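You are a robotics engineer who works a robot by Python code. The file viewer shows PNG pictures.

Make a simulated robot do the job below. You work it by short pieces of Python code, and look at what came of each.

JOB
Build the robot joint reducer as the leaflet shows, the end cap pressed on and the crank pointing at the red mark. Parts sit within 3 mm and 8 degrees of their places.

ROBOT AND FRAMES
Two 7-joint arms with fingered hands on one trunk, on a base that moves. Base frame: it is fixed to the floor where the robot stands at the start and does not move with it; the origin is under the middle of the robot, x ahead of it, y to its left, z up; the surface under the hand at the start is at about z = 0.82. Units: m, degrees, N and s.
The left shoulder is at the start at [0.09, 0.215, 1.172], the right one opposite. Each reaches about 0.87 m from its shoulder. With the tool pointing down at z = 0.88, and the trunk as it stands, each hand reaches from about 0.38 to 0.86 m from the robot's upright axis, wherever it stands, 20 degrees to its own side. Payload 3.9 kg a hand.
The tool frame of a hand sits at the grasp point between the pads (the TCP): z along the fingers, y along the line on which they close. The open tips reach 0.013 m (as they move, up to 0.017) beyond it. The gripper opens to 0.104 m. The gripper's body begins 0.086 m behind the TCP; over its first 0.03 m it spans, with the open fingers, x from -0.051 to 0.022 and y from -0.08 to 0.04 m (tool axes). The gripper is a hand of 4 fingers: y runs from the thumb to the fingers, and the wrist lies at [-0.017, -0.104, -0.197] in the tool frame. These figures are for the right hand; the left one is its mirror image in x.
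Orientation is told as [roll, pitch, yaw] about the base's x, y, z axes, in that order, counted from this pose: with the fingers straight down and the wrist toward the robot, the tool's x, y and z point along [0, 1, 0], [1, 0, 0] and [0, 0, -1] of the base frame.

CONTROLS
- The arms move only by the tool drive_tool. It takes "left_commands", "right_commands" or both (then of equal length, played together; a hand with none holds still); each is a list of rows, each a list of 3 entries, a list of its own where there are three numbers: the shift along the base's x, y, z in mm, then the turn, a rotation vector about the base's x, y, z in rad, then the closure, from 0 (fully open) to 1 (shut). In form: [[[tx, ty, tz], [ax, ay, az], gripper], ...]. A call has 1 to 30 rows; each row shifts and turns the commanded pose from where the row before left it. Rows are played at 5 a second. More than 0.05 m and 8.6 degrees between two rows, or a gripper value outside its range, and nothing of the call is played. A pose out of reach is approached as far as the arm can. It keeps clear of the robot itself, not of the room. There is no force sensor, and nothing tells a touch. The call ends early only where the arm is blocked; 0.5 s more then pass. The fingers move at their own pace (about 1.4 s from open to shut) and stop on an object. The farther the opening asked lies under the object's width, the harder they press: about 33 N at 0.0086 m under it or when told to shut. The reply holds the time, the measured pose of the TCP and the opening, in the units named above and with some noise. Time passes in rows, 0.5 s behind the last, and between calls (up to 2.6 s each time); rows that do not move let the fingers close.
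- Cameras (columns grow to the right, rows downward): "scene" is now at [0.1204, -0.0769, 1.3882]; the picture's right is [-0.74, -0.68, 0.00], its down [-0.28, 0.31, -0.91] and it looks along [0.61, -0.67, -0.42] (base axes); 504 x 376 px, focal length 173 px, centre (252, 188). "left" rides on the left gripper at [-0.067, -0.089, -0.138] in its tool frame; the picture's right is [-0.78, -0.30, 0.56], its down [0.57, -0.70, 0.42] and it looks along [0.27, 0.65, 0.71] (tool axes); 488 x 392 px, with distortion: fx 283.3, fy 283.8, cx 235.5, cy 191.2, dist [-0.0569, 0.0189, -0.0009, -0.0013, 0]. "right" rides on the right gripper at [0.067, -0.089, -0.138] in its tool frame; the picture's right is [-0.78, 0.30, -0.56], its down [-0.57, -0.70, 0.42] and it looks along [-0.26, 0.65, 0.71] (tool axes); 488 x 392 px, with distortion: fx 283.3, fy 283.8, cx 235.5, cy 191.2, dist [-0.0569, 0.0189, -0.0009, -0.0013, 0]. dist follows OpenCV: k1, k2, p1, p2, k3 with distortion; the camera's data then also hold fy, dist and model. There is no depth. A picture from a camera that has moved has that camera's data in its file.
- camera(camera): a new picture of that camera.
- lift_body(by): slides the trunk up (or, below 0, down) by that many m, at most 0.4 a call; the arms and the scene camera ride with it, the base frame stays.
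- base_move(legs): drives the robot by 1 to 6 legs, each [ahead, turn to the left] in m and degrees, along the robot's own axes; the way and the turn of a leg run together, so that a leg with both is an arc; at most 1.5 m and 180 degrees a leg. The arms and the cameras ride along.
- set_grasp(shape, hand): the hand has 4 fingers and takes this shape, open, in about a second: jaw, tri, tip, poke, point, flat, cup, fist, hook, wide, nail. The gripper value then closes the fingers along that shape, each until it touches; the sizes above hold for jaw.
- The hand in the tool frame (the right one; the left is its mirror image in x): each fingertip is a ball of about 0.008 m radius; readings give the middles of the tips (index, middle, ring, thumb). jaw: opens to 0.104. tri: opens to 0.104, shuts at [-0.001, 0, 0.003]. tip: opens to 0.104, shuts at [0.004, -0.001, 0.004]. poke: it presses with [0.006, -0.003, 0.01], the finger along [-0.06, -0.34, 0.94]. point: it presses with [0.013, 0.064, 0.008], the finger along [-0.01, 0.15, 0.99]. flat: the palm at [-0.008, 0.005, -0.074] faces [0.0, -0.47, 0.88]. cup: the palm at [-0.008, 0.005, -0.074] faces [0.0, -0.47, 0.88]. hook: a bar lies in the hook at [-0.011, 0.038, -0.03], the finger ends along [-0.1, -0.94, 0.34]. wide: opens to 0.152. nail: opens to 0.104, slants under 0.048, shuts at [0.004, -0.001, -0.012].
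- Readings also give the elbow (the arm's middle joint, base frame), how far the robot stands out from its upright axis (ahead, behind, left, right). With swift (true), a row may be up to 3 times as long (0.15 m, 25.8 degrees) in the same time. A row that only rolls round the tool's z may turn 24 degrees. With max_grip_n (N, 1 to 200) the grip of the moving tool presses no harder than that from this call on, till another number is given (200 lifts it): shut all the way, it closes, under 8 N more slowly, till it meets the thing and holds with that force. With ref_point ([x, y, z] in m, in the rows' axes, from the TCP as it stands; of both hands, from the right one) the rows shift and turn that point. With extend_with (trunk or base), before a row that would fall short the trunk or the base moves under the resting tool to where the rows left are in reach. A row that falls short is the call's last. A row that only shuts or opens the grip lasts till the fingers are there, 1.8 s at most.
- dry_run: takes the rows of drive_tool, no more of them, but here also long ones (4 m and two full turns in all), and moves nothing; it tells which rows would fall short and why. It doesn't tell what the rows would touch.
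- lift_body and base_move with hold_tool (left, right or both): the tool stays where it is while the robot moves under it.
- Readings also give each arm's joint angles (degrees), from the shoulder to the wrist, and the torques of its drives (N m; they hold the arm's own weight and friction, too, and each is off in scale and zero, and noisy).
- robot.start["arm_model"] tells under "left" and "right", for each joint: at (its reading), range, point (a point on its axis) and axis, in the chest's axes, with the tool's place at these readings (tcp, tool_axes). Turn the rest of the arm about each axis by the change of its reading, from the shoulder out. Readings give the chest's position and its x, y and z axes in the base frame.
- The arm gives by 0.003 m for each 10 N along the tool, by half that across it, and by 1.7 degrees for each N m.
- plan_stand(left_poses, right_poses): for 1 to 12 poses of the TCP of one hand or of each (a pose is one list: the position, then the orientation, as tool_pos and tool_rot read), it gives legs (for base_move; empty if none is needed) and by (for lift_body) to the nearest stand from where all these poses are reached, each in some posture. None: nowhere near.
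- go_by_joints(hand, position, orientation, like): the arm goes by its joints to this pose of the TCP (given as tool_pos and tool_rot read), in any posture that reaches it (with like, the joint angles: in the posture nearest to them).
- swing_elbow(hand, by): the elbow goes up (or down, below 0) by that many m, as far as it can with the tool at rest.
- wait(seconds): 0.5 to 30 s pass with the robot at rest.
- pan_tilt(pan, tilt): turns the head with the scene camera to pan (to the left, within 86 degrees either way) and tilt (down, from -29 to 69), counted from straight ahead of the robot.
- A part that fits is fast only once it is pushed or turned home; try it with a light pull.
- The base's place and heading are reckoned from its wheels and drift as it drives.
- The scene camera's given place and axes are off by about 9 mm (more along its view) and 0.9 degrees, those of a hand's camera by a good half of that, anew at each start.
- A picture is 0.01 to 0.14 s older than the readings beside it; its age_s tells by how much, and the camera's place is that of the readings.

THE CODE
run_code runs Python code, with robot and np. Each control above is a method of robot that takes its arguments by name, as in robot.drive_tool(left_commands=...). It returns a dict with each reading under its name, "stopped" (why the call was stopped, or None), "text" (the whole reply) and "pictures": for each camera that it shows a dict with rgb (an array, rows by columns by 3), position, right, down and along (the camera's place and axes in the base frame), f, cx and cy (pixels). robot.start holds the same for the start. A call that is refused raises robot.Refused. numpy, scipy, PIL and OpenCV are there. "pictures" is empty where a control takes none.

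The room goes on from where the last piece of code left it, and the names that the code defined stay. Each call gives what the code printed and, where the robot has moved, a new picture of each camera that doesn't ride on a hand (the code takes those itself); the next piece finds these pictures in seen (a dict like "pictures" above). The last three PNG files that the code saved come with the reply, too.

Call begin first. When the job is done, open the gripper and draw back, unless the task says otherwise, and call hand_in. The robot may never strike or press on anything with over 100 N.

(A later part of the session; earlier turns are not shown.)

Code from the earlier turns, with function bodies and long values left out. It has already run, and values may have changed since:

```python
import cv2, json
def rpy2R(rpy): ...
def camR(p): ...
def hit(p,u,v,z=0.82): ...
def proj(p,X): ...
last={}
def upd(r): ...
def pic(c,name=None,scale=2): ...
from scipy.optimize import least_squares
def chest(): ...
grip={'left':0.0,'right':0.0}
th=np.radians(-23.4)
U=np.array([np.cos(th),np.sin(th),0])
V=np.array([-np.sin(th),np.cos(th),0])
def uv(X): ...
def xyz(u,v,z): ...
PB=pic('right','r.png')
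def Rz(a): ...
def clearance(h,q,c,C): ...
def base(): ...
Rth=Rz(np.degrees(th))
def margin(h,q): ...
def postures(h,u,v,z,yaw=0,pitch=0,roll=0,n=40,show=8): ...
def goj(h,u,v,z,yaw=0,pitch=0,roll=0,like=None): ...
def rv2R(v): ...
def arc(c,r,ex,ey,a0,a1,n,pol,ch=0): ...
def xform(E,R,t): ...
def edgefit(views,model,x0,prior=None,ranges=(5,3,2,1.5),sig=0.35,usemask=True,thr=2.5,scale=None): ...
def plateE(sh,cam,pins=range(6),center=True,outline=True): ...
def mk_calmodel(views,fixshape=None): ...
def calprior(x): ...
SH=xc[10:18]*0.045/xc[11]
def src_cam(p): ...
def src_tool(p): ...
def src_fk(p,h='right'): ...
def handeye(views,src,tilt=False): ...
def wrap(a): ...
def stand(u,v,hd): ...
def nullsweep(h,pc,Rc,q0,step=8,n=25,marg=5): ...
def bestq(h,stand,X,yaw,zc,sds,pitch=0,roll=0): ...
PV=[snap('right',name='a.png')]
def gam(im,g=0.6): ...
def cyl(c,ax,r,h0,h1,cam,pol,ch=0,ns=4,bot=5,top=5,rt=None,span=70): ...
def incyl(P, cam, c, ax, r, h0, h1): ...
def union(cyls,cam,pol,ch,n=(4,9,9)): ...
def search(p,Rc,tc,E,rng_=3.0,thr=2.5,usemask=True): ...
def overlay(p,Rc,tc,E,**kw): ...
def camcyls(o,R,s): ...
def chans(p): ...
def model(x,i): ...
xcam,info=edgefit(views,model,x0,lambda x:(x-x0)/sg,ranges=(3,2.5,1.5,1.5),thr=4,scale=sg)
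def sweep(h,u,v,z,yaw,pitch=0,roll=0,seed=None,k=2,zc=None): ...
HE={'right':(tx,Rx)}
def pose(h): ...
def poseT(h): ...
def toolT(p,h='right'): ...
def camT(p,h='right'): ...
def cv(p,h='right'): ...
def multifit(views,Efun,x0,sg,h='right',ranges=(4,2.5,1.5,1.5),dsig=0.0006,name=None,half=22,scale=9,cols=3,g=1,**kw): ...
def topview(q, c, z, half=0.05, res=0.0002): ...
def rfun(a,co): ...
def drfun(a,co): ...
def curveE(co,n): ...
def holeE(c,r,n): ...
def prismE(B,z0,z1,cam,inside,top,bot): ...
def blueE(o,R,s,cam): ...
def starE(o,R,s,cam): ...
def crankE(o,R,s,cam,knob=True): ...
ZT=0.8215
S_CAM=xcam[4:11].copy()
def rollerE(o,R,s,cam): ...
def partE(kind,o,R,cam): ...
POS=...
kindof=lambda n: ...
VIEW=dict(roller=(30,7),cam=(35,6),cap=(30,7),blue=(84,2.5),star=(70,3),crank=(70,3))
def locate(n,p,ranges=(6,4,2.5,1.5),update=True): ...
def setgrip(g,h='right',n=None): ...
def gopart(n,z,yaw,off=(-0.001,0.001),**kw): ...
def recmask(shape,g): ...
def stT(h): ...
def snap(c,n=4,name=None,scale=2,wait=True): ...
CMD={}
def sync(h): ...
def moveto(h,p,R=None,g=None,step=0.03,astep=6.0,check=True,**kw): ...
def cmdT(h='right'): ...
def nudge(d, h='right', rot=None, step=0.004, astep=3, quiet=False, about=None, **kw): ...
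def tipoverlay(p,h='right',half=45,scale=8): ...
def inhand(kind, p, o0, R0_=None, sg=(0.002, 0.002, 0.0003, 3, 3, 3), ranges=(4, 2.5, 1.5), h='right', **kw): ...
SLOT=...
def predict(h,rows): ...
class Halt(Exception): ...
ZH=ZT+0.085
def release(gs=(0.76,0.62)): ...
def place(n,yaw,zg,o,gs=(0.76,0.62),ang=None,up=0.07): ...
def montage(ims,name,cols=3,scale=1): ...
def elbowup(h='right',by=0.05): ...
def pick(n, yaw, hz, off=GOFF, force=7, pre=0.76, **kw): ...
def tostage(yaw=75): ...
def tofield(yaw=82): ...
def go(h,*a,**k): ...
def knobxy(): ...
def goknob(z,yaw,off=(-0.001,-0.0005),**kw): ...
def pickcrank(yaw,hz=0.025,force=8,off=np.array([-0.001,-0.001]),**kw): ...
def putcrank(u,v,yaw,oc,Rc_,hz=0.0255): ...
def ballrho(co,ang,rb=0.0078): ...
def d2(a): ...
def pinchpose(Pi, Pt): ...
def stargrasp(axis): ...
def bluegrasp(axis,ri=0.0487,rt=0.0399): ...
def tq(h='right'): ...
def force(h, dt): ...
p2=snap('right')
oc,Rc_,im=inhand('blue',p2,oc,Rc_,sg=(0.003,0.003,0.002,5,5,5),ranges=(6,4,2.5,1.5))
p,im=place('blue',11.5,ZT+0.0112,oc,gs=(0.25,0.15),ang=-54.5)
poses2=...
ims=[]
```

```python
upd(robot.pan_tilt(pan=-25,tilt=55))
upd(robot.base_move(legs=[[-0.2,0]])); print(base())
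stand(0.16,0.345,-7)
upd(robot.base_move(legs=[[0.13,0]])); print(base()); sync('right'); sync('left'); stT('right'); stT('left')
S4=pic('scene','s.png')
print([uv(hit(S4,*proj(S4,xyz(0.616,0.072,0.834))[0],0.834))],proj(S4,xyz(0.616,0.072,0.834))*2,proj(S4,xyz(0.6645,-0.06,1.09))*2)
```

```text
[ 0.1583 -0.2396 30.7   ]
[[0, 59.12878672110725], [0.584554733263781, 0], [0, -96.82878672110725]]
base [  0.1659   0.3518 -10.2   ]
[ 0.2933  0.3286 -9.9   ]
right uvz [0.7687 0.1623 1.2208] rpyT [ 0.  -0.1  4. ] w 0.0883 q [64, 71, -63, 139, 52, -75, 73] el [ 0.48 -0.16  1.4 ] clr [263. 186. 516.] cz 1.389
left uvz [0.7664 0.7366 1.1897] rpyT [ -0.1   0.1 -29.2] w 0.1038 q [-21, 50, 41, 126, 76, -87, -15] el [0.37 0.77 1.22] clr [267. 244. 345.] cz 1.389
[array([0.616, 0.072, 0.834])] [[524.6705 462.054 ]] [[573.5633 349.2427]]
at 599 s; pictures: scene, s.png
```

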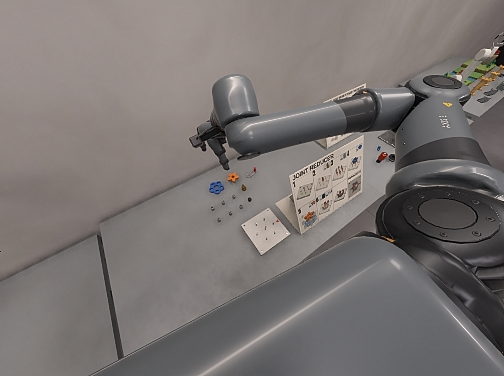

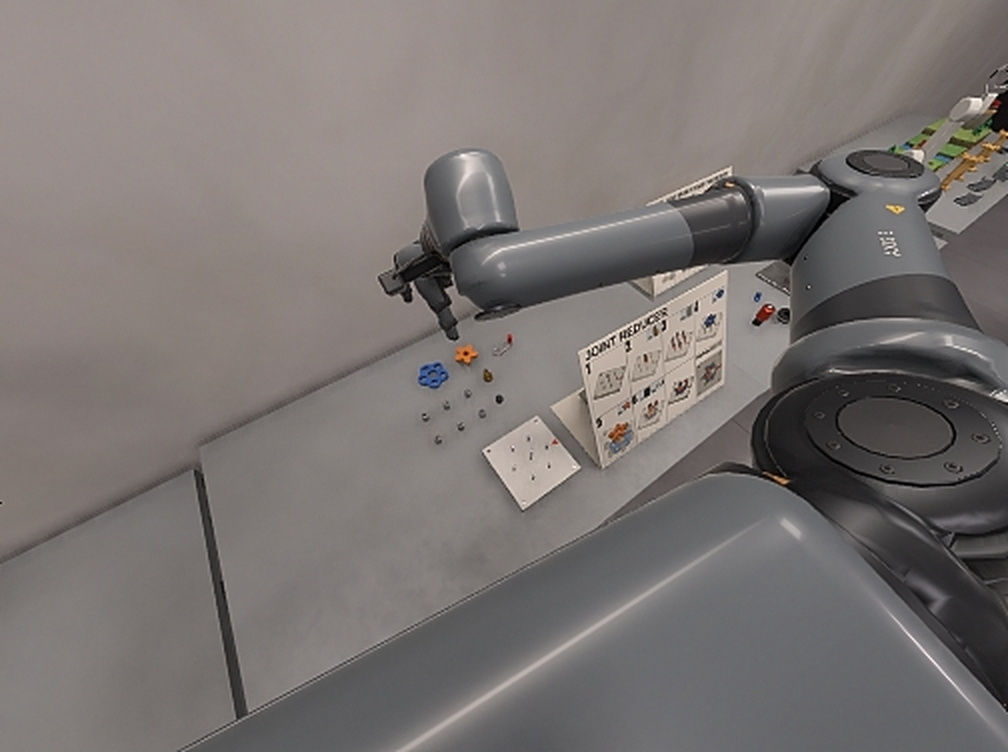

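```python
T0=np.zeros(3)
def uv(X): return Rth.T@(np.array(X,float)-T0)
def xyz(u,v,z): return Rth@np.array([u,v,z],float)+T0
def chestT():
    c,C=chest(); return uv(c),Rth.T@C
def poseT(h): p,R=pose(h); return uv(p),Rth.T@R
def toolT(p,h='right'):
    T,RT=src_fk(p,h); U_,_,Vt=np.linalg.svd(RT); return uv(T),Rth.T@U_@Vt
def cmdT(h='right'): return uv(CMD[h][0]),Rth.T@CMD[h][1]
def nudge(d,h='right',rot=None,step=0.004,astep=3,quiet=False,about=None,**kw):
    p,R=cmdT(h); Rd=np.eye(3) if rot is None else rv2R(np.radians(rot))
    if about is not None: p=about+Rd@(p-about)
    r=moveto(h,xyz(*(p+np.array(d))),Rth@Rd@R,step=step,astep=astep,**kw)
    if r is None or r['stopped']: raise Halt('nudge refused or stopped')
    if not quiet: print('  cmd',cmdT(h)[0],'meas-cmd',((poseT(h)[0]-cmdT(h)[0])*1000).round(1))
    return r
upd(robot.set_grasp(shape='tri',hand='right')); grip['right']=0; setgrip(0.62)
go('right',0.70,0.10,1.08,-5); go('right',0.63,0.07,0.98,-10)
p=snap('right',name='r.png'); print(proj(cv(p),[[0.6156+a*0.0685,0.0734+b*0.0685,0.8335] for a,b in [(1,1),(1,-1),(-1,1)]])*2)
```

```text
right uvz [0.7002 0.101  1.0819] rpyT [ 0.  -0.3 -5. ] w 0.0401 q [36, 78, -69, 143, 18, -67, 84] el [ 0.39 -0.18  1.34] clr [126. 144. 411.] cz 1.389
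right uvz [0.6289 0.0705 0.9796] rpyT [ 0.  -0.4 -9.6] w 0.0401 q [17, 79, -76, 137, -8, -60, 96] el [ 0.33 -0.19  1.31] clr [ 69. 100. 308.] cz 1.389
[[230.6271 431.554 ]
 [454.9412 525.2536]
 [ 86.2875 738.3589]]
at 605 s; pictures: scene, r.png
```

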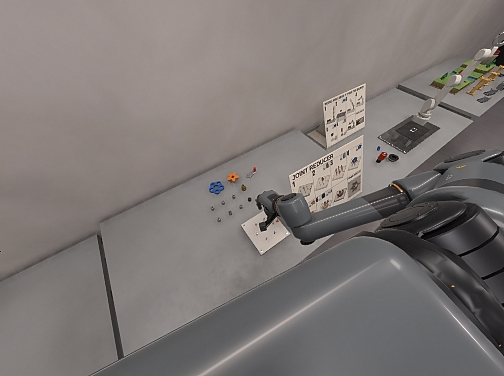

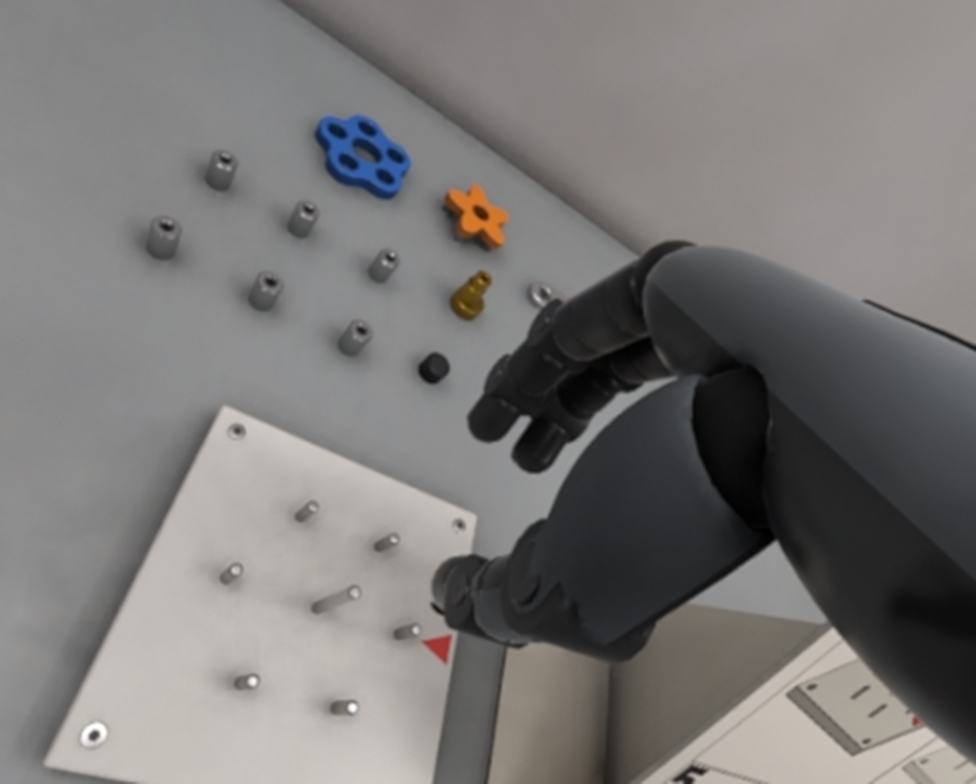

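```python
PC=np.array([0.6156,0.0734,0.8335])
DONE=dict(pins=[0,1,2,3,4,5],center=True)
def platefit(p,h,ranges=(6,3.5,2,1.5),extra=None,sp=0.01,sr=0.01,init=None,**kw):
    # corrected camera pose in the table frame, from the plate
    Rc0,tc0=camT(p,h) if init is None else init; k=dict(DONE); k.update(kw)
    E=xform(plateE(SH,tc0-PC,**k),np.eye(3),PC)
    if extra is not None: E=np.vstack([E,extra(tc0)])
    def model(x,i): return rv2R(x[3:])@Rc0,rv2R(x[3:])@(tc0-PC)+PC+x[:3],E
    S=np.r_[[sp]*3,[sr]*3]
    x,info=edgefit([p],model,np.zeros(6),lambda x:x/S,ranges=ranges,scale=S)
    p['Rc'],p['tc'],p['E']=model(x,0); info['x']=x
    return info
def showfit(i): print(' plate n',i['n'],'mad',round(i['mad'],2),'d',(i['x'][:3]*1000).round(1),np.degrees(i['x'][3:]).round(2),'sd',(i['sd'][:3]*1000).round(2))
V2=[p]
for a in [(0.61,0.07,0.93,0),(0.60,0.07,0.94,-30),(0.61,0.08,0.95,-60),(0.60,0.06,0.91,-10)]:
    go('right',*a); V2.append(snap('right'))
xs=[]
for q in V2: i=platefit(q,'right'); showfit(i); xs.append(i['x'])
xm=np.mean(xs,0); print(xm)
```

```text
right uvz [0.6101 0.0691 0.9295] rpyT [-0.1  0.  -0. ] w 0.0401 q [13, 78, -78, 129, -17, -48, 93] el [ 0.32 -0.18  1.3 ] clr [ 72. 115. 259.] cz 1.389
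right uvz [0.6007 0.071  0.9389] rpyT [  0.2   0.1 -30. ] w 0.0401 q [8, 68, -74, 132, -14, -76, 109] el [ 0.32 -0.16  1.25] clr [ 63.  78. 268.] cz 1.387
right uvz [0.6106 0.0808 0.95  ] rpyT [  0.2   0.  -60.1] w 0.0401 q [8, 51, -68, 128, -6, -103, 123] el [ 0.34 -0.11  1.19] clr [ 60.  73. 280.] cz 1.387
right uvz [0.5996 0.0593 0.9088] rpyT [-0.2 -0.2 -9.9] w 0.0401 q [11, 75, -79, 126, -20, -54, 102] el [ 0.32 -0.18  1.29] clr [ 59. 111. 238.] cz 1.386
 plate n 198 mad 0.11 d [-0.9  1.3 -0.7] [-0.16 -0.1   0.16] sd [0.06 0.05 0.18]
 plate n 175 mad 0.11 d [-0.4  1.1 -0.4] [0.01 0.24 0.09] sd [0.06 0.04 0.14]
 plate n 216 mad 0.1 d [-0.9  0.2 -0. ] [0.05 0.1  0.16] sd [0.03 0.05 0.13]
 plate n 191 mad 0.15 d [-0.4  1.6  0.8] [ 0.33 -0.03  0.13] sd [0.03 0.07 0.17]
 plate n 198 mad 0.14 d [-0.1  0.   1. ] [-0.04  0.19  0.14] sd [0.05 0.04 0.11]
[-0.0005  0.0009  0.0001  0.0006  0.0014  0.0024]
at 613 s; pictures: scene
```

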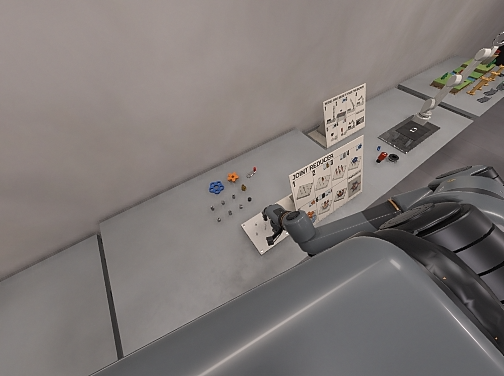

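```python
def reanchor(x):
    global Rth,T0,th,U,V
    Rd=Rz(np.degrees(x[5])); Rn=Rth@Rd.T; T0=T0+Rth@PC-Rn@(PC+x[:3]); Rth=Rn; th=np.arctan2(Rth[1,0],Rth[0,0]); U=Rth[:,0]; V=Rth[:,1]
reanchor(xm); showfit(platefit(V2[1],'right'))
go('right',0.68,0.07,0.96,-5,quiet=True); gopart('cam',ZH+0.03,0)
upd(robot.set_grasp(shape='fist',hand='left')); print(last['left_gripper_width'],last['left_fingertips'])
pl_=pic('left'); T,RT=pose('left'); U_,_,Vt=np.linalg.svd(RT.T@camR(pl_)); HE['left']=(RT.T@(pl_['position']-T),U_@Vt); print(HE['left'])
def obspose(X,az=90,el=25,dist=0.30,px=(330,120)):
    d=HE['left'][1]@np.array([(px[0]-235.5)/283.3,(px[1]-191.2)/283.8,1]); d/=np.linalg.norm(d)
    w=-np.array([np.cos(np.radians(el))*np.cos(np.radians(az)),np.cos(np.radians(el))*np.sin(np.radians(az)),np.sin(np.radians(el))])
    s=least_squares(lambda a:rpy2R([0,a[0],a[1]])@d-w,[-20,az-180]); R=rpy2R([0,*s.x])
    return (*(np.array(X)-w*dist-R@HE['left'][0]),s.x[1],s.x[0])
o=obspose(PC+[0,0,0.028]); print(o)
postures('left',*o,n=30,show=6); sweep('left',*o)
```

```text
plate n 175 mad 0.11 d [ 0.2  0.3 -0.6] [ 0.01  0.24 -0.04] sd [0.06 0.04 0.14]
right uvz [0.8606 0.0367 0.9375] rpyT [ 0. -0. -0.] w 0.0401 q [44, 56, -78, 93, 24, -38, 69] el [ 0.48 -0.13  1.28] clr [ 32. 236. 267.] cz 1.389
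0.0001 [[-0.0076, -0.0041, -0.052], [0.0113, -0.0071, -0.054], [0.0299, -0.0111, -0.0541], [-0.0288, 0.0295, -0.016]]
(array([-0.0656, -0.0878, -0.1379]), array([[-0.7768,  0.5708,  0.2661],
       [-0.2945, -0.7027,  0.6477],
       [ 0.5566,  0.4248,  0.714 ]]))
(np.float64(0.6991175212769515), np.float64(0.222035765915573), np.float64(0.8940483345301118), np.float64(-82.02448352077325), np.float64(-22.324562918787887))
[ 16.  37. -59.  84. -70.  22.  95.] m 60 elbow [0.52 0.67 1.16] clr [248. 167. 169.]
[ 16.  37. -59.  84. -71.  22.  95.] m 60 elbow [0.52 0.67 1.16] clr [248. 167. 169.]
[ 15.  36. -56.  83. -74.  23.  96.] m 59 elbow [0.51 0.66 1.15] clr [248. 163. 169.]
[ 29.  43. -81.  90. -26.   7.  64.] m 54 elbow [0.57 0.68 1.19] clr [248. 179. 169.]
[ 30.  44. -83.  92. -15.   5.  54.] m 52 elbow [0.57 0.68 1.2 ] clr [248. 177. 169.]
[  5.  26. -41.  83. -91.  35.  99.] m 49 elbow [0.47 0.64 1.12] clr [248. 138. 169.]
    [ -9.   4. -25. 102.  51. -57. -64.] el [0.38 0.55 1.1 ] clr [248.  69. 169.]
    [-13. -14. -14. 100.  41. -70. -76.] el [0.36 0.47 1.11] clr [248.  29. 169.]
    [ 10.  34. -53. 104.  61. -28. -40.] el [0.49 0.66 1.14] clr [248. 134. 169.]
    [ 22.  40. -69.  85. -56.  15.  87.] el [0.55 0.67 1.17] clr [248. 178. 169.]
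    [ 28.  43. -78.  88. -34.   9.  71.] el [0.57 0.67 1.19] clr [248. 180. 169.]
    [ 30.  44. -83.  92. -13.   4.  52.] el [0.58 0.68 1.2 ] clr [248. 177. 169.]
    [ 31.  45. -84.  99.  22.  -2.  18.] el [0.58 0.68 1.2 ] clr [248. 170. 169.]
at 618 s; pictures: scene
```

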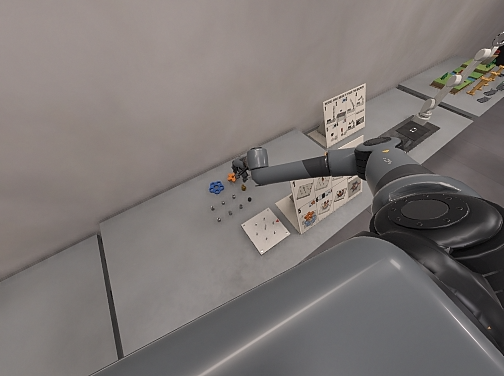

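```python
go('right',0.86,0.05,1.0,-20,minclr=15)
goj('left',0.66,0.36,1.05,-70,-10,like=[10,50,-50,110,-80,30,100]); sync('left')
LV=[]
for az,el,dist,px in [(120,50,0.33,(340,170)),(100,40,0.30,(360,200)),(80,35,0.30,(320,110)),(90,25,0.30,(330,120))]:
    go('left',*obspose(PC+[0,0,0.028],az,el,dist,px)); LV.append(snap('left'))
montage([overlay(p,*camT(p,'left'),xform(plateE(SH,camT(p,'left')[1]-PC),np.eye(3),PC),half=120,scale=2.5) for p in LV],'m.png',2)
```

```text
right uvz [0.861  0.0496 0.9998] rpyT [ -0.   -0.3 -19.9] w 0.0401 q [46, 55, -73, 102, 23, -62, 85] el [ 0.48 -0.13  1.28] clr [ 83. 235. 329.] cz 1.391
left uvz [0.6592 0.3605 1.0494] rpyT [  0.1  -9.9 -69.8] w 0.0001 q [-20, 23, -5, 129, -124, 72, 132] el [0.34 0.66 1.13] clr [355.  82. 250.] cz 1.388
left uvz [0.6252 0.2129 0.9871] rpyT [ -0.4  -6.2 -55.4] w 0.0001 q [-9, 18, -36, 123, -164, 62, 172] el [0.39 0.61 1.11] clr [213.  40. 229.] cz 1.389
left uvz [0.6723 0.1847 0.9615] rpyT [  0.3 -22.8 -76.3] w 0.0001 q [1, 25, -38, 99, -117, 36, 128] el [0.45 0.63 1.12] clr [196. 114. 214.] cz 1.389
left uvz [0.7205 0.2044 0.9116] rpyT [ -0.3  -9.8 -91.8] w 0.0001 q [18, 23, -40, 79, -108, 51, 115] el [0.53 0.6  1.14] clr [225. 120. 221.] cz 1.389
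left uvz [0.6987 0.2222 0.8939] rpyT [ -0.  -22.3 -82.4] w 0.0001 q [2, 22, -35, 82, -96, 40, 98] el [0.45 0.62 1.12] clr [248. 127. 169.] cz 1.389
at 632 s; pictures: scene, m.png
```

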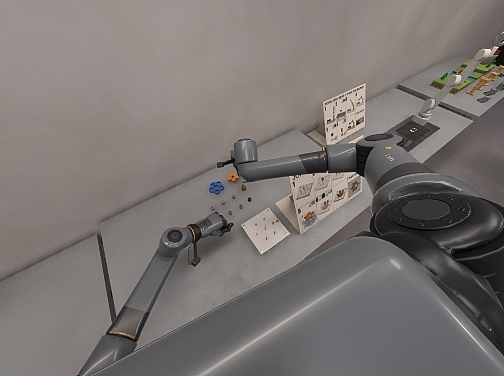

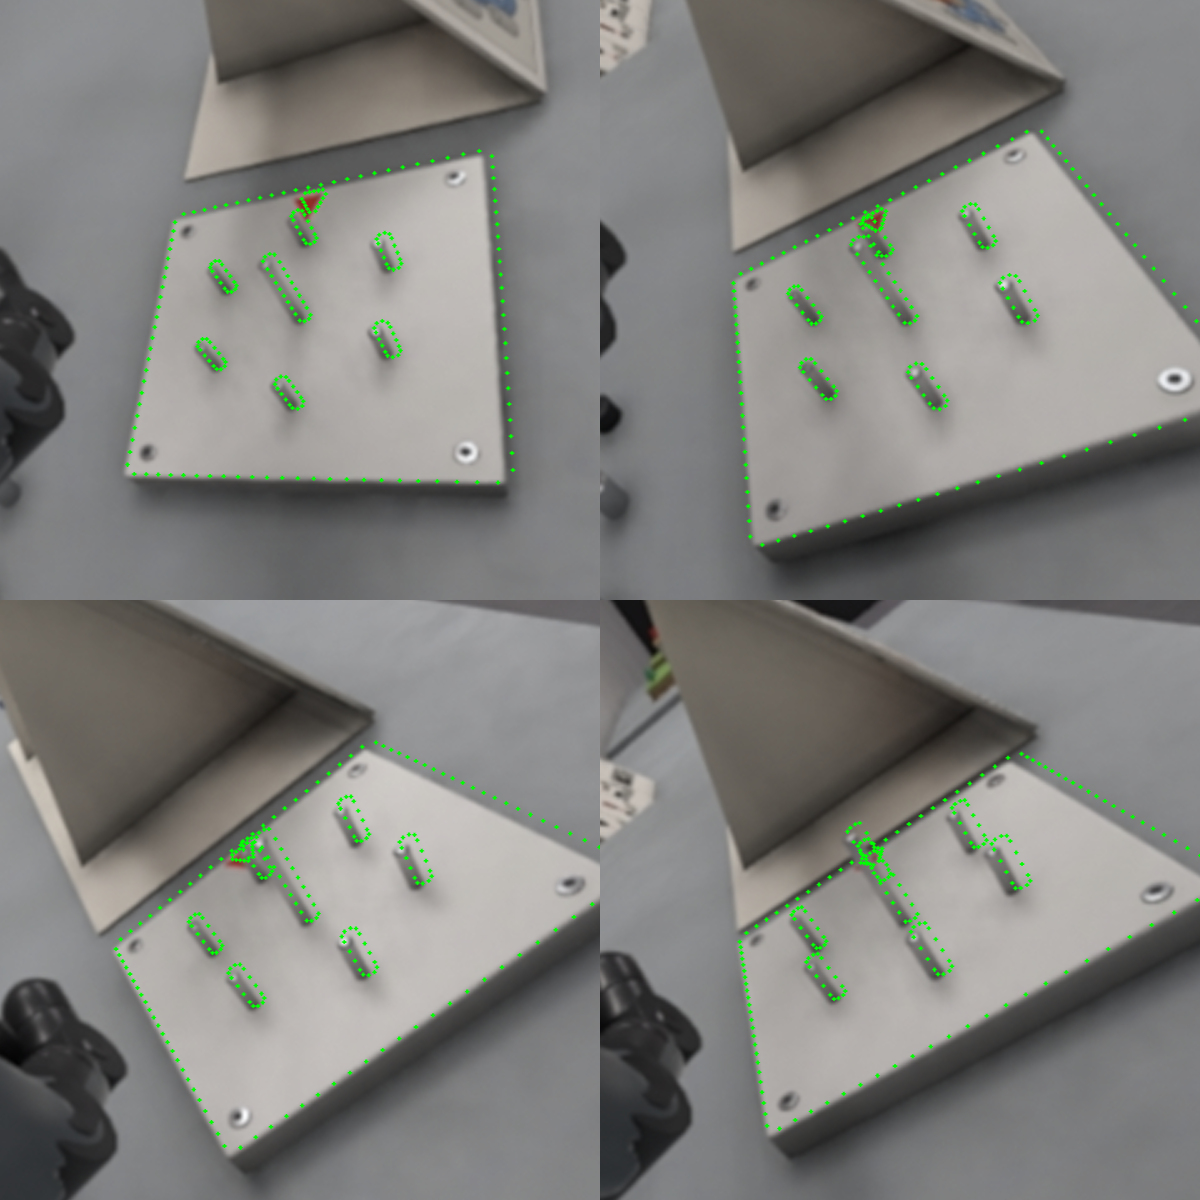

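```python
for p in LV: showfit(platefit(p,'left',ranges=(8,5,3,1.5),sr=0.02))
def refitHE(h,views):
    t0,R0h=HE[h]
    def res(x):
        out=[]
        for p in views:
            T,RT=toolT(p,h); Rc=RT@R0h@rv2R(x[3:]); tc=T+RT@(t0+x[:3]); Rq=Rc@p['Rc'].T
            out.append(np.r_[(tc+Rq@(PC-p['tc'])-PC)*1000,np.degrees(cv2.Rodrigues(Rq)[0][:,0])*4])
        return np.concatenate(out)
    s=least_squares(res,np.zeros(6),x_scale='jac'); print(s.x,s.fun.reshape(-1,6).round(1)); HE[h]=(t0+s.x[:3],R0h@rv2R(s.x[3:]))
refitHE('left',LV)
OBS=obspose(PC+[0,0,0.03],105,27,0.30,(330,125)); print(OBS)
LPARK=(0.62,0.42,0.98,OBS[3],OBS[4])
go('left',*LPARK)
for n,a in dict(cam=(0.863,0.034,0.845,-10),cam2=(0.863,0.034,0.845,-30),cap=(0.787,0.039,0.833,-20),star=(0.955,0.03,0.84,-9),crank=(0.926,-0.086,0.846,0),crank2=(0.926,-0.086,0.846,-25)).items():
    print(n); sweep('right',*a)
```

```text
plate n 208 mad 0.13 d [-3.4  0.4  3.2] [-0.3  -0.32 -0.32] sd [0.08 0.16 0.24]
 plate n 198 mad 0.13 d [-2.3  4.3  4.8] [ 0.06 -0.33 -0.18] sd [0.04 0.17 0.15]
 plate n 195 mad 0.11 d [-2.3  4.5  4.9] [ 0.06  0.11 -0.21] sd [0.05 0.19 0.14]
 plate n 186 mad 0.13 d [-3.3  6.   4.6] [ 0.12 -0.27 -0.16] sd [0.04 0.22 0.1 ]
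[-0.0017 -0.0033 -0.0052  0.0036  0.0002  0.0041] [[-0.4  1.3  2.   1.2  0.7  0.2]
 [-0.7 -0.1 -0.9 -0.4  0.5 -0.2]
 [ 0.  -0.5 -0.  -0.6 -0.9 -0.2]
 [ 0.4 -1.4 -0.7 -0.8  0.3 -0.3]]
(np.float64(0.6611488838872018), np.float64(0.2316568624373856), np.float64(0.8987762204486001), np.float64(-67.31696966534005), np.float64(-21.02672872616935))
left uvz [0.6197 0.4186 0.9813] rpyT [ -0.1 -21.2 -67.4] w 0.0001 q [-37, 46, -13, 119, -84, 36, 98] el [0.29 0.75 1.22] clr [423. 121. 260.] cz 1.389
cam
    [ 14.   2. -11.  68.  -6. -45.  19.] el [0.42 0.08 1.11] clr [ 67.  56. 175.]
    [ 14.  12. -23.  69.  -1. -45.  30.] el [0.42 0.04 1.12] clr [ 50.  84. 175.]
    [ 17.  21. -35.  71.   3. -44.  42.] el [ 0.42 -0.    1.13] clr [ 33. 113. 175.]
    [ 25.  33. -54.  72.   9. -41.  60.] el [ 0.44 -0.05  1.17] clr [ 12. 154. 175.]
    [ 39.  42. -80.  74.  12. -36.  83.] el [ 0.48 -0.09  1.22] clr [ -4. 196. 175.]
    [  55.   44. -106.   74.   11.  -30.  107.] el [ 0.53 -0.09  1.28] clr [ -1. 214. 175.]
    [  70.   40. -130.   72.    6.  -25.  134.] el [ 0.57 -0.06  1.32] clr [ 19. 215. 175.]
cam2
    [ 15.   1. -14.  64. -24. -50.  50.] el [0.43 0.09 1.12] clr [ 93.  49. 175.]
    [ 16.  10. -26.  66. -16. -52.  59.] el [0.43 0.05 1.12] clr [ 76.  76. 175.]
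    [ 19.  19. -39.  67.  -8. -54.  69.] el [0.44 0.01 1.13] clr [ 60. 104. 175.]
    [ 31.  33. -64.  71.   6. -53.  88.] el [ 0.47 -0.05  1.18] clr [ 28. 158. 175.]
    [ 47.  40. -92.  74.  16. -49. 108.] el [ 0.52 -0.07  1.24] clr [ 12. 196. 175.]
    [  65.   38. -120.   75.   24.  -43.  128.] el [ 0.57 -0.06  1.3 ] clr [ 35. 209. 175.]
    [  78.   30. -142.   75.   28.  -35.  147.] el [ 0.6  -0.02  1.34] clr [ 62. 203. 175.]
cap
    [ -1.   3. -16.  81. -18. -47.  35.] el [0.35 0.09 1.1 ] clr [ 76.  67. 163.]
    [  1.  14. -26.  82. -14. -49.  47.] el [0.35 0.04 1.11] clr [ 66.  99. 163.]
    [  5.  24. -37.  83. -10. -50.  59.] el [ 0.36 -0.01  1.12] clr [ 56. 130. 163.]
    [ 18.  41. -60.  86.  -3. -49.  82.] el [ 0.4  -0.08  1.17] clr [ 37. 180. 163.]
    [ 36.  49. -86.  87.   2. -47. 104.] el [ 0.46 -0.11  1.23] clr [ 21. 214. 163.]
    [  55.   49. -113.   88.    4.  -44.  126.] el [ 0.52 -0.11  1.29] clr [ 13. 226. 163.]
    [  73.   41. -139.   87.    5.  -40.  149.] el [ 0.57 -0.07  1.33] clr [ 21. 220. 163.]
star
    [ 40.   6. -24.  31.   7. -31.  28.] el [0.54 0.07 1.18] clr [ 65. 100. 170.]
    [ 41.  14. -47.  35.  19. -30.  41.] el [0.53 0.04 1.19] clr [ 45. 116. 170.]
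    [ 44.  18. -62.  37.  26. -28.  50.] el [0.54 0.02 1.2 ] clr [ 34. 131. 170.]
    [ 48.  22. -77.  39.  32. -26.  60.] el [0.55 0.01 1.21] clr [ 29. 146. 170.]
    [ 54.  -9.  69.  18. -56. -23.  -0.] el [0.57 0.11 1.22] clr [ 82. 114. 170.]
    [ 59.  -9.  99.  16. -82. -19.  -2.] el [0.58 0.11 1.23] clr [ 82. 121. 170.]
    [  62.   24. -120.   41.   41.  -14.   94.] el [0.58 0.   1.26] clr [ 44. 171. 170.]
crank
    [ 38.  15.  -8.  35.  31. -35. -14.] el [0.53 0.01 1.19] clr [-22. 126. 176.]
    [ 38.  25. -38.  39.  48. -29.   1.] el [ 0.52 -0.02  1.2 ] clr [-31. 150. 176.]
    [ 45.  25. -39.  11. -86.  24. 130.] el [ 0.54 -0.01  1.22] clr [-24. 159. 176.]
    [ 49.  30. -87.  17. -36.  18. 129.] el [ 0.54 -0.03  1.23] clr [-12. 168. 176.]
    [ 55.   4.  76.  19. -25. -33. -45.] el [0.58 0.05 1.24] clr [ 34. 144. 176.]
    [  58.   34. -122.   34.   23.    8.  101.] el [ 0.55 -0.05  1.26] clr [  9. 190. 176.]
    [  61.   34. -123.   42.   58.    2.   68.] el [ 0.56 -0.05  1.27] clr [ 18. 196. 176.]
crank2
    [ 35.  11. -11.  36.  -2. -35.  35.] el [0.51 0.03 1.17] clr [  6. 107. 176.]
    [ 37.   4.  11.  33. -16. -34.  24.] el [0.53 0.06 1.18] clr [ 26.  97. 176.]
    [ 42.  -2.  34.  30. -30. -31.  15.] el [0.54 0.08 1.19] clr [ 43.  99. 176.]
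    [ 48.  -5.  58.  28. -46. -28.   9.] el [0.56 0.09 1.2 ] clr [ 53. 107. 176.]
    [ 54.  -6.  81.  26. -63. -24.   4.] el [0.57 0.09 1.22] clr [ 59. 118. 176.]
    [ 48.  35. -86.  45.  32. -27.  81.] el [ 0.53 -0.05  1.23] clr [-12. 183. 176.]
    [  60.   35. -116.   47.   38.  -19.  103.] el [ 0.56 -0.05  1.27] clr [ 15. 196. 176.]
at 634 s; pictures: scene
```

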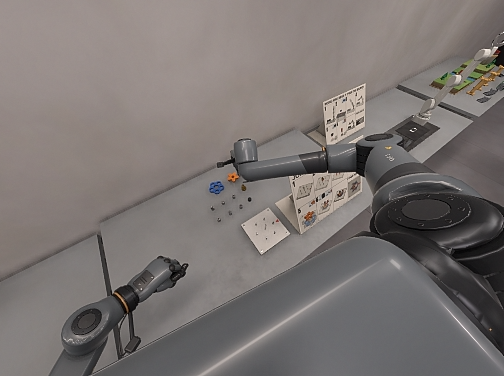

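```python
go('right',0.85,0.10,1.0,-15)
elbowup(by=-0.2)
gopart('cam',0.95,-10,minclr=30)
```

```text
right uvz [0.8521 0.0988 0.9994] rpyT [ -0.1  -0.2 -15. ] w 0.0401 q [47, 52, -75, 105, 22, -64, 85] el [ 0.49 -0.12  1.28] clr [ 91. 221. 329.] cz 1.387
right uvz [0.8514 0.0992 0.9988] rpyT [ -0.  -0. -15.] w 0.0401 q [12, 2, -20, 96, -12, -74, 30] el [0.41 0.08 1.11] clr [130.  54. 231.] cz 1.388
right uvz [0.8605 0.0349 0.9498] rpyT [ 0.  -0.  -9.8] w 0.0401 q [13, 15, -20, 90, 3, -63, 26] el [0.41 0.02 1.12] clr [ 53.  96. 237.] cz 1.388
at 638 s; pictures: scene
```

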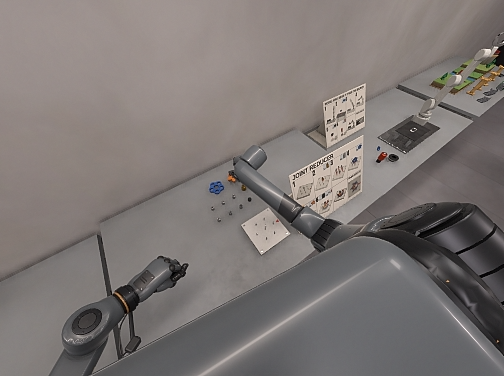

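```python
i2,p=pick('cam',-12,0.024,off=np.array([-0.001,0.0]),minclr=25); ims=i2
ANG_IN=POS['cam'][2]+12
go('right',0.75,0.07,0.93,-20)
yawp=-90-ANG_IN; print(yawp)
go('right',PC[0],PC[1]+0.001,PC[2]+0.0465+0.024+0.012,yawp)
OBS=obspose(PC+[0,0,0.05],95,24,0.30,(330,125)); go('left',*OBS)
pr=snap('right',name='r.png'); pl=snap('left',name='l.png',wait=False)
montage(ims,'m.png',3)
```

```text
right uvz [0.8605 0.036  0.9064] rpyT [  0.1   0.  -11.6] w 0.0401 q [13, 13, -21, 82, -1, -56, 29] el [0.41 0.03 1.12] clr [ 54.  89. 220.] cz 1.388
cam at [  0.8604   0.0337 -75.5467] moved [-2.3 -0.5  0.9] n 40 mad 0.18 in tool [-2.3  0.3 84.8]
right uvz [0.8598 0.0332 0.8453] rpyT [ -0.    0.  -11.6] w 0.0401 q [14, 13, -24, 70, -2, -45, 34] el [0.42 0.03 1.12] clr [ 50.  87. 175.] cz 1.389
cam at [  0.8604   0.0332 -82.0518] moved [ 0.  -0.6 -6.5] n 35 mad 0.26 in tool [ 0.   0.6 23.8]
held width 0.0092
right uvz [0.7508 0.0684 0.93  ] rpyT [  0.1  -0.1 -20. ] w 0.0087 q [-7, 12, -26, 106, -15, -65, 41] el [0.3  0.05 1.1 ] clr [ 88.  94. 217.] cz 1.39
-19.9481560532477
right uvz [0.6148 0.0748 0.9164] rpyT [  0.1  -0.  -20. ] w 0.0087 q [-33, 18, -30, 122, -24, -56, 44] el [0.17 0.06 1.14] clr [ 72.  66. 239.] cz 1.39
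left uvz [0.687  0.2236 0.9128] rpyT [ -0.1 -24.2 -77.8] w 0.0001 q [-2, 24, -35, 89, -98, 36, 104] el [0.43 0.64 1.12] clr [245. 134. 182.] cz 1.388
at 654 s; pictures: scene, r.png, l.png, m.png
```

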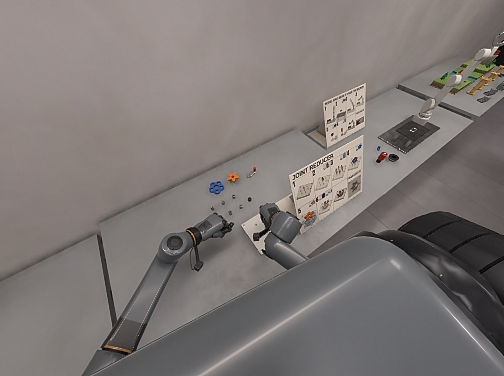

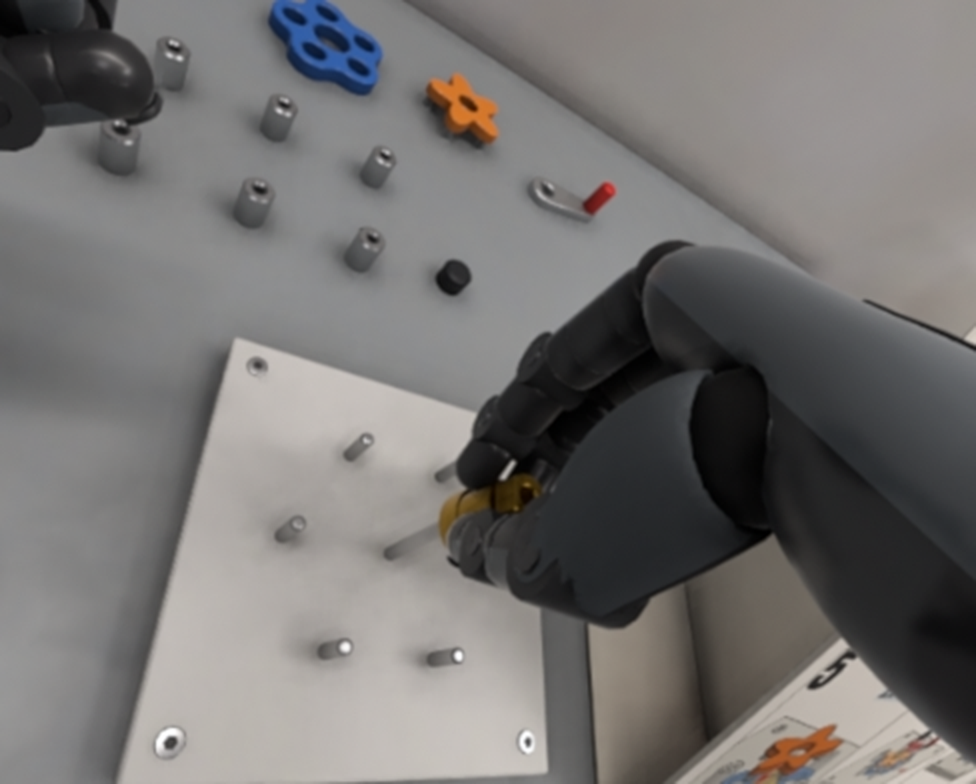

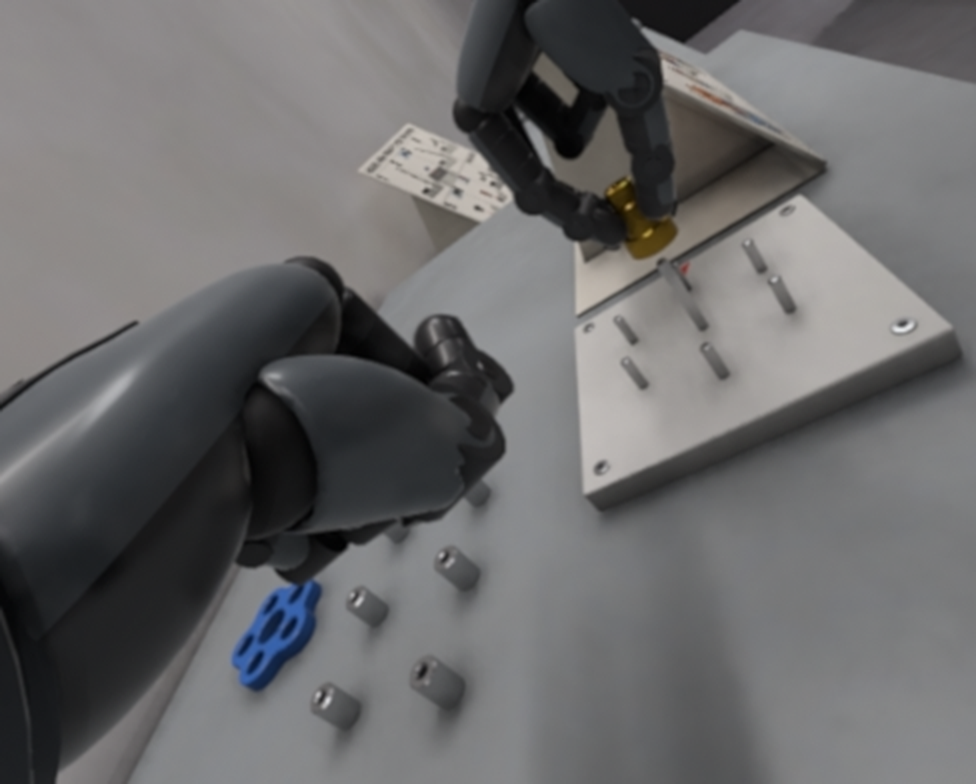

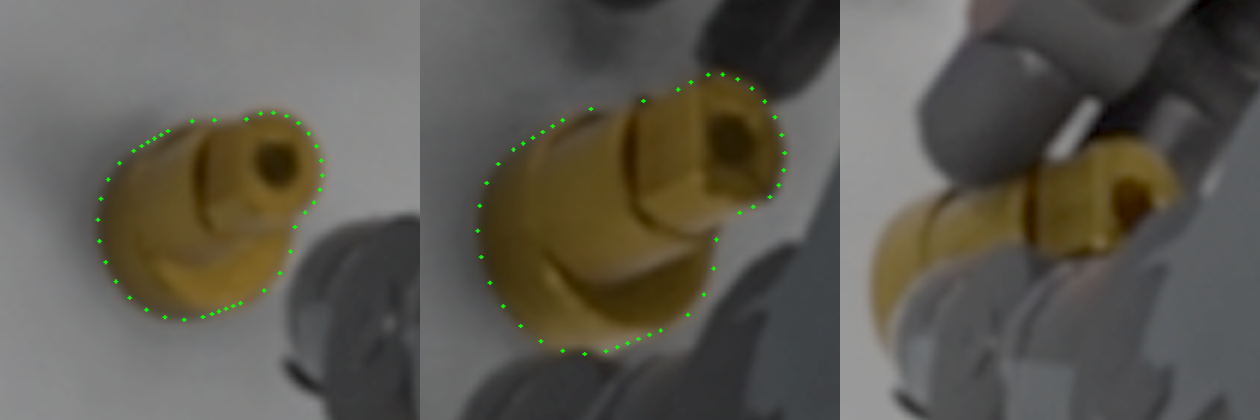

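```python
def camE(o,R,cam,s=None):
    s=S_CAM if s is None else s
    E=union(camcyls(o,R,s),cam,1,6,n=(6,15,13)); L=(E[:,:3]-o)@R
    E[(L[:,2]>s[4]+0.0003)&(L[:,0]<-0.0046),10]=-1
    H=arc(o+R[:,2]*(s[6]-0.0005),0.0033,R[:,0],R[:,1],0,330,12,-1,4)
    if (cam-o)@R[:,2]/np.linalg.norm(cam-o)<0.6: H[:,10]=-1
    return np.vstack([E,H])
_partE=partE
def partE(kind,o,R,cam): return camE(o,R,cam) if kind=='cam' else _partE(kind,o,R,cam)
def fingercaps(T,RT,tips,shape):
    C=[]
    for i,d,r in [(0,(0,0.72,-0.69),0.0083),(1,(0,0.72,-0.69),0.0083),(3,(0,-0.33,-0.94),0.0098)]:
        if i==1 and shape!='tri': continue
        for t in np.arange(0,0.04,0.004): C.append(np.r_[T+RT@(tips[i]+t*np.array(d)),r])
    return np.array(C)
def occluded(E,cam,caps):
    d=E[:,:3]-cam; L=np.linalg.norm(d,axis=1); d=d/L[:,None]; c=caps[:,:3]-cam
    t=d@c.T; dist=np.sqrt(np.maximum((c*c).sum(1)[None]-t*t,0))
    return ((dist<caps[:,3][None]+0.0007)&(t<L[:,None]+0.001)).any(1)
def truetool(pr):
    Rt_=pr['Rc']@HE['right'][1].T; return pr['tc']-Rt_@HE['right'][0],Rt_
def fit2(kind,views,o0,Rp0,sg=(0.003,0.003,0.002,5,5,8),ranges=(5,3,2,1.5),held=True,zoom=1.0,Efun=None,thr=2.5,quiet=False,other=None):
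    pr=views[0]; caps=None
    if held: T,RT=truetool(pr); caps=fingercaps(T,RT,pr['tips'],last['right_shape'])
    piv=np.array([0,0,dict(cam=0.018,roller=0.01,cap=0.006,blue=0.005,star=0.013,crank=0.004)[kind]]); c0=o0+Rp0@piv
    def get(x): R=rv2R(np.radians(x[3:]))@Rp0; return c0+x[:3]-R@piv,R
    def model(x,i):
        p=views[i]; o,R=get(x); E=(Efun or partE)(kind,o,R,p['tc'])
        if caps is not None: E[occluded(E,p['tc'],caps),10]=-1
        if other is not None: E[other(E,p['tc']),10]=-1
        return p['Rc'],p['tc'],E
    S=np.array(sg); x,info=edgefit(views,model,np.zeros(6),lambda x:x/S,ranges=ranges,scale=S,usemask=False,thr=thr)
    o,R=get(x); hf,sc=VIEW[kind]
    ims=[gam(overlay(p,*model(x,i),X=o+R@piv,half=hf/zoom*(1 if p['cam']=='right' else 0.7),scale=sc*zoom*1.4/(1 if p['cam']=='right' else 0.7)),0.75) for i,p in enumerate(views)]
    if not quiet: print(' ',kind,'rel plate mm',((o-PC)*1000).round(2),'tilt(axis xy) deg',np.degrees(R[:2,2]).round(1),'ang',round(np.degrees(np.arctan2(R[1,0],R[0,0])),1),'n',[int(m[2].sum()) for m in info['M']],'mad',round(info['mad'],2),'sd',(info['sd']*[1000,1000,1000,1,1,1]).round(2))
    return o,R,ims
def look(n=4,**kw):
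    pr=snap('right',n); pl=snap('left',n,wait=False)
    showfit(platefit(pr,'right',ranges=(4,2.5,1.5),sp=0.002,sr=0.003,**kw)); showfit(platefit(pl,'left',ranges=(4,2.5,1.5),sp=0.003,sr=0.004,**kw)); return [pr,pl]
VV=look(6); T,RT=truetool(VV[0])
o,R,ims=fit2('cam',VV,T+RT@[-0.001,-0.001,0.024],Rz(-90),ranges=(6,4,2.5,1.5))
print('in tool',RT.T@(o-T)); montage(ims,'m.png')
```

```text
plate n 144 mad 0.12 d [ 0.7 -0.5 -0.1] [-0.04  0.01 -0.01] sd [0.06 0.06 0.15]
 plate n 186 mad 0.12 d [0.2 0.3 0.3] [ 0.27  0.01 -0.  ] sd [0.04 0.21 0.11]
  cam rel plate mm [-2.1  -0.04 55.35] tilt(axis xy) deg [ 0.2 -3.5] ang -91.3 n [33, 41] mad 0.35 sd [0.24 0.16 0.14 0.44 0.74 5.31]
in tool [-0.0022 -0.0009  0.0266]
at 655 s; pictures: scene, m.png
```

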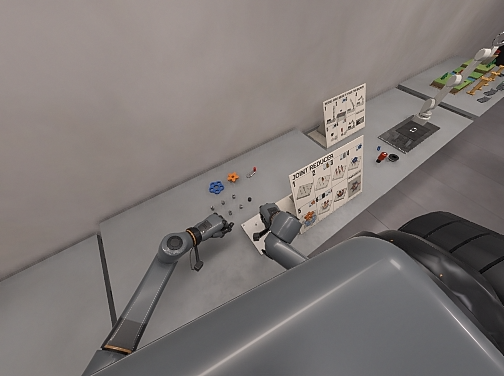

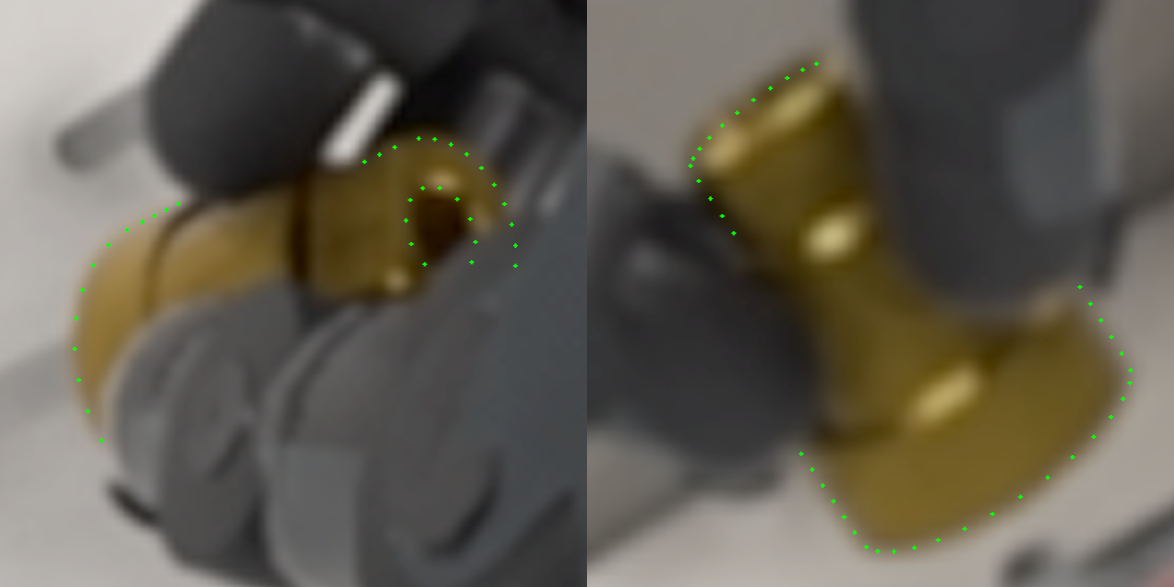

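```python
def lview(az,el,X=None,dist=0.28,px=(330,125),n=6):
    o_=obspose(PC+[0,0,0.05] if X is None else X,az,el,dist,px); go('left',*o_,quiet=True); p=snap('left',n)
    showfit(platefit(p,'left',ranges=(4,2.5,1.5),sp=0.003,sr=0.004)); return p
VV+=[lview(72,22),lview(125,14),lview(100,12)]; stT('left')
def camcyls(o,R,s):
    e,r1,h1,r2,h2,r3,h3=s[:7]; ax=R[:,2]; c=s[7] if len(s)>7 else 0.0007
    return [(o+R[:,0]*e,ax,r1,c,h1-c),(o+R[:,0]*e,ax,r1-c,0,h1),(o,ax,r2,h1,h2-c),(o,ax,r3,h2-c,h3-c),(o,ax,r3-c,h3-c,h3)]
def union(cyls,cam,pol,ch,n=(4,9,9)):
    E=[]
    for i,(c,ax,r,h0,h1) in enumerate(cyls):
        e=cyl(c,ax,r,h0,h1,cam,pol,ch,n[0] if h1-h0>0.003 else 0,*n[1:],span=85)
        for j,(c2,ax2,r2,g0,g1) in enumerate(cyls):
            if j!=i: e[incyl(e[:,:3]+e[:,6:9]*0.00002,cam,c2,ax2,r2,g0,g1),10]=-1
        E.append(e)
    return np.vstack(E)
T,RT=truetool(VV[0]); caps=fingercaps(T,RT,VV[0]['tips'],'tri'); tv=[PV[i] for i in (0,2,3,4)]; tc_=[camT(p) for p in tv]
def uvold(X): return X
def model(x,i):
    s=x[:8]
    if i<len(VV):
        p=VV[i]; R_=rv2R(np.radians(x[11:14]))@R; E=camE(o+x[8:11],R_,p['tc'],s); E[occluded(E,p['tc'],caps),10]=-1; return p['Rc'],p['tc'],E
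    j=i-len(VV); Rc,tc=tc_[j]; tc=tc+x[18+3*j:21+3*j]; return Rc,tc,camE(x[14:17],Rz(x[17]),tc,s)
X0=np.r_[S_CAM[:7],0.0007,np.zeros(6),uv(Rz(-23.4)@xcam[:3]),77,np.zeros(12)]; S=np.r_[[0.001]*7,0.0003,[0.002]*3,4,4,10,0.002,0.002,0.002,10,[0.0007]*12]
for p in VV: chans(p); p['mask0']=p['mask']; p['mask']=np.zeros_like(p['mask'])
x,info=edgefit(VV+tv,model,X0,lambda x:(x-X0)/S,ranges=(3,2,1.5),scale=S); print(x[:18],info['n'],info['mad'],info['sd'][:14])
montage([gam(overlay(p,*model(x,i),half=25 if i else 35,scale=8.4 if i else 6),0.75) for i,p in enumerate(VV+tv[2:3]) if i<5]+[gam(overlay(tv[2],*model(x,7),half=25,scale=8.4))],'m.png',3)
```

```text
plate n 206 mad 0.17 d [0.3 0.4 0.2] [ 0.45  0.12 -0.07] sd [0.07 0.18 0.12]
 plate n 198 mad 0.22 d [ 2.5  0.8 -0.2] [0.28 0.08 0.01] sd [0.15 0.23 0.14]
 plate n 187 mad 0.2 d [0.2 1.2 0.1] [0.23 0.11 0.15] sd [0.04 0.2  0.08]
left uvz [0.678  0.2098 0.8809] rpyT [  0.  -36.2 -73.4] w 0.0001 q [-7, 19, -40, 79, -63, 28, 63] el [0.4  0.61 1.11] clr [244. 114. 111.] cz 1.389
[ 0.0045  0.0122  0.011   0.0075  0.0257  0.0064  0.0362  0.0005 -0.     -0.001  -0.0006 -1.9854 -0.4132  0.4392  1.0278 -0.2759  0.8214 76.7221] 477 0.20534276798935297 [0.0001 0.     0.0003 0.0001 0.0006 0.0001 0.0001 0.0001 0.0002 0.0002 0.0001 0.4572 0.3203 2.6786]
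at 662 s; pictures: scene, m.png
```

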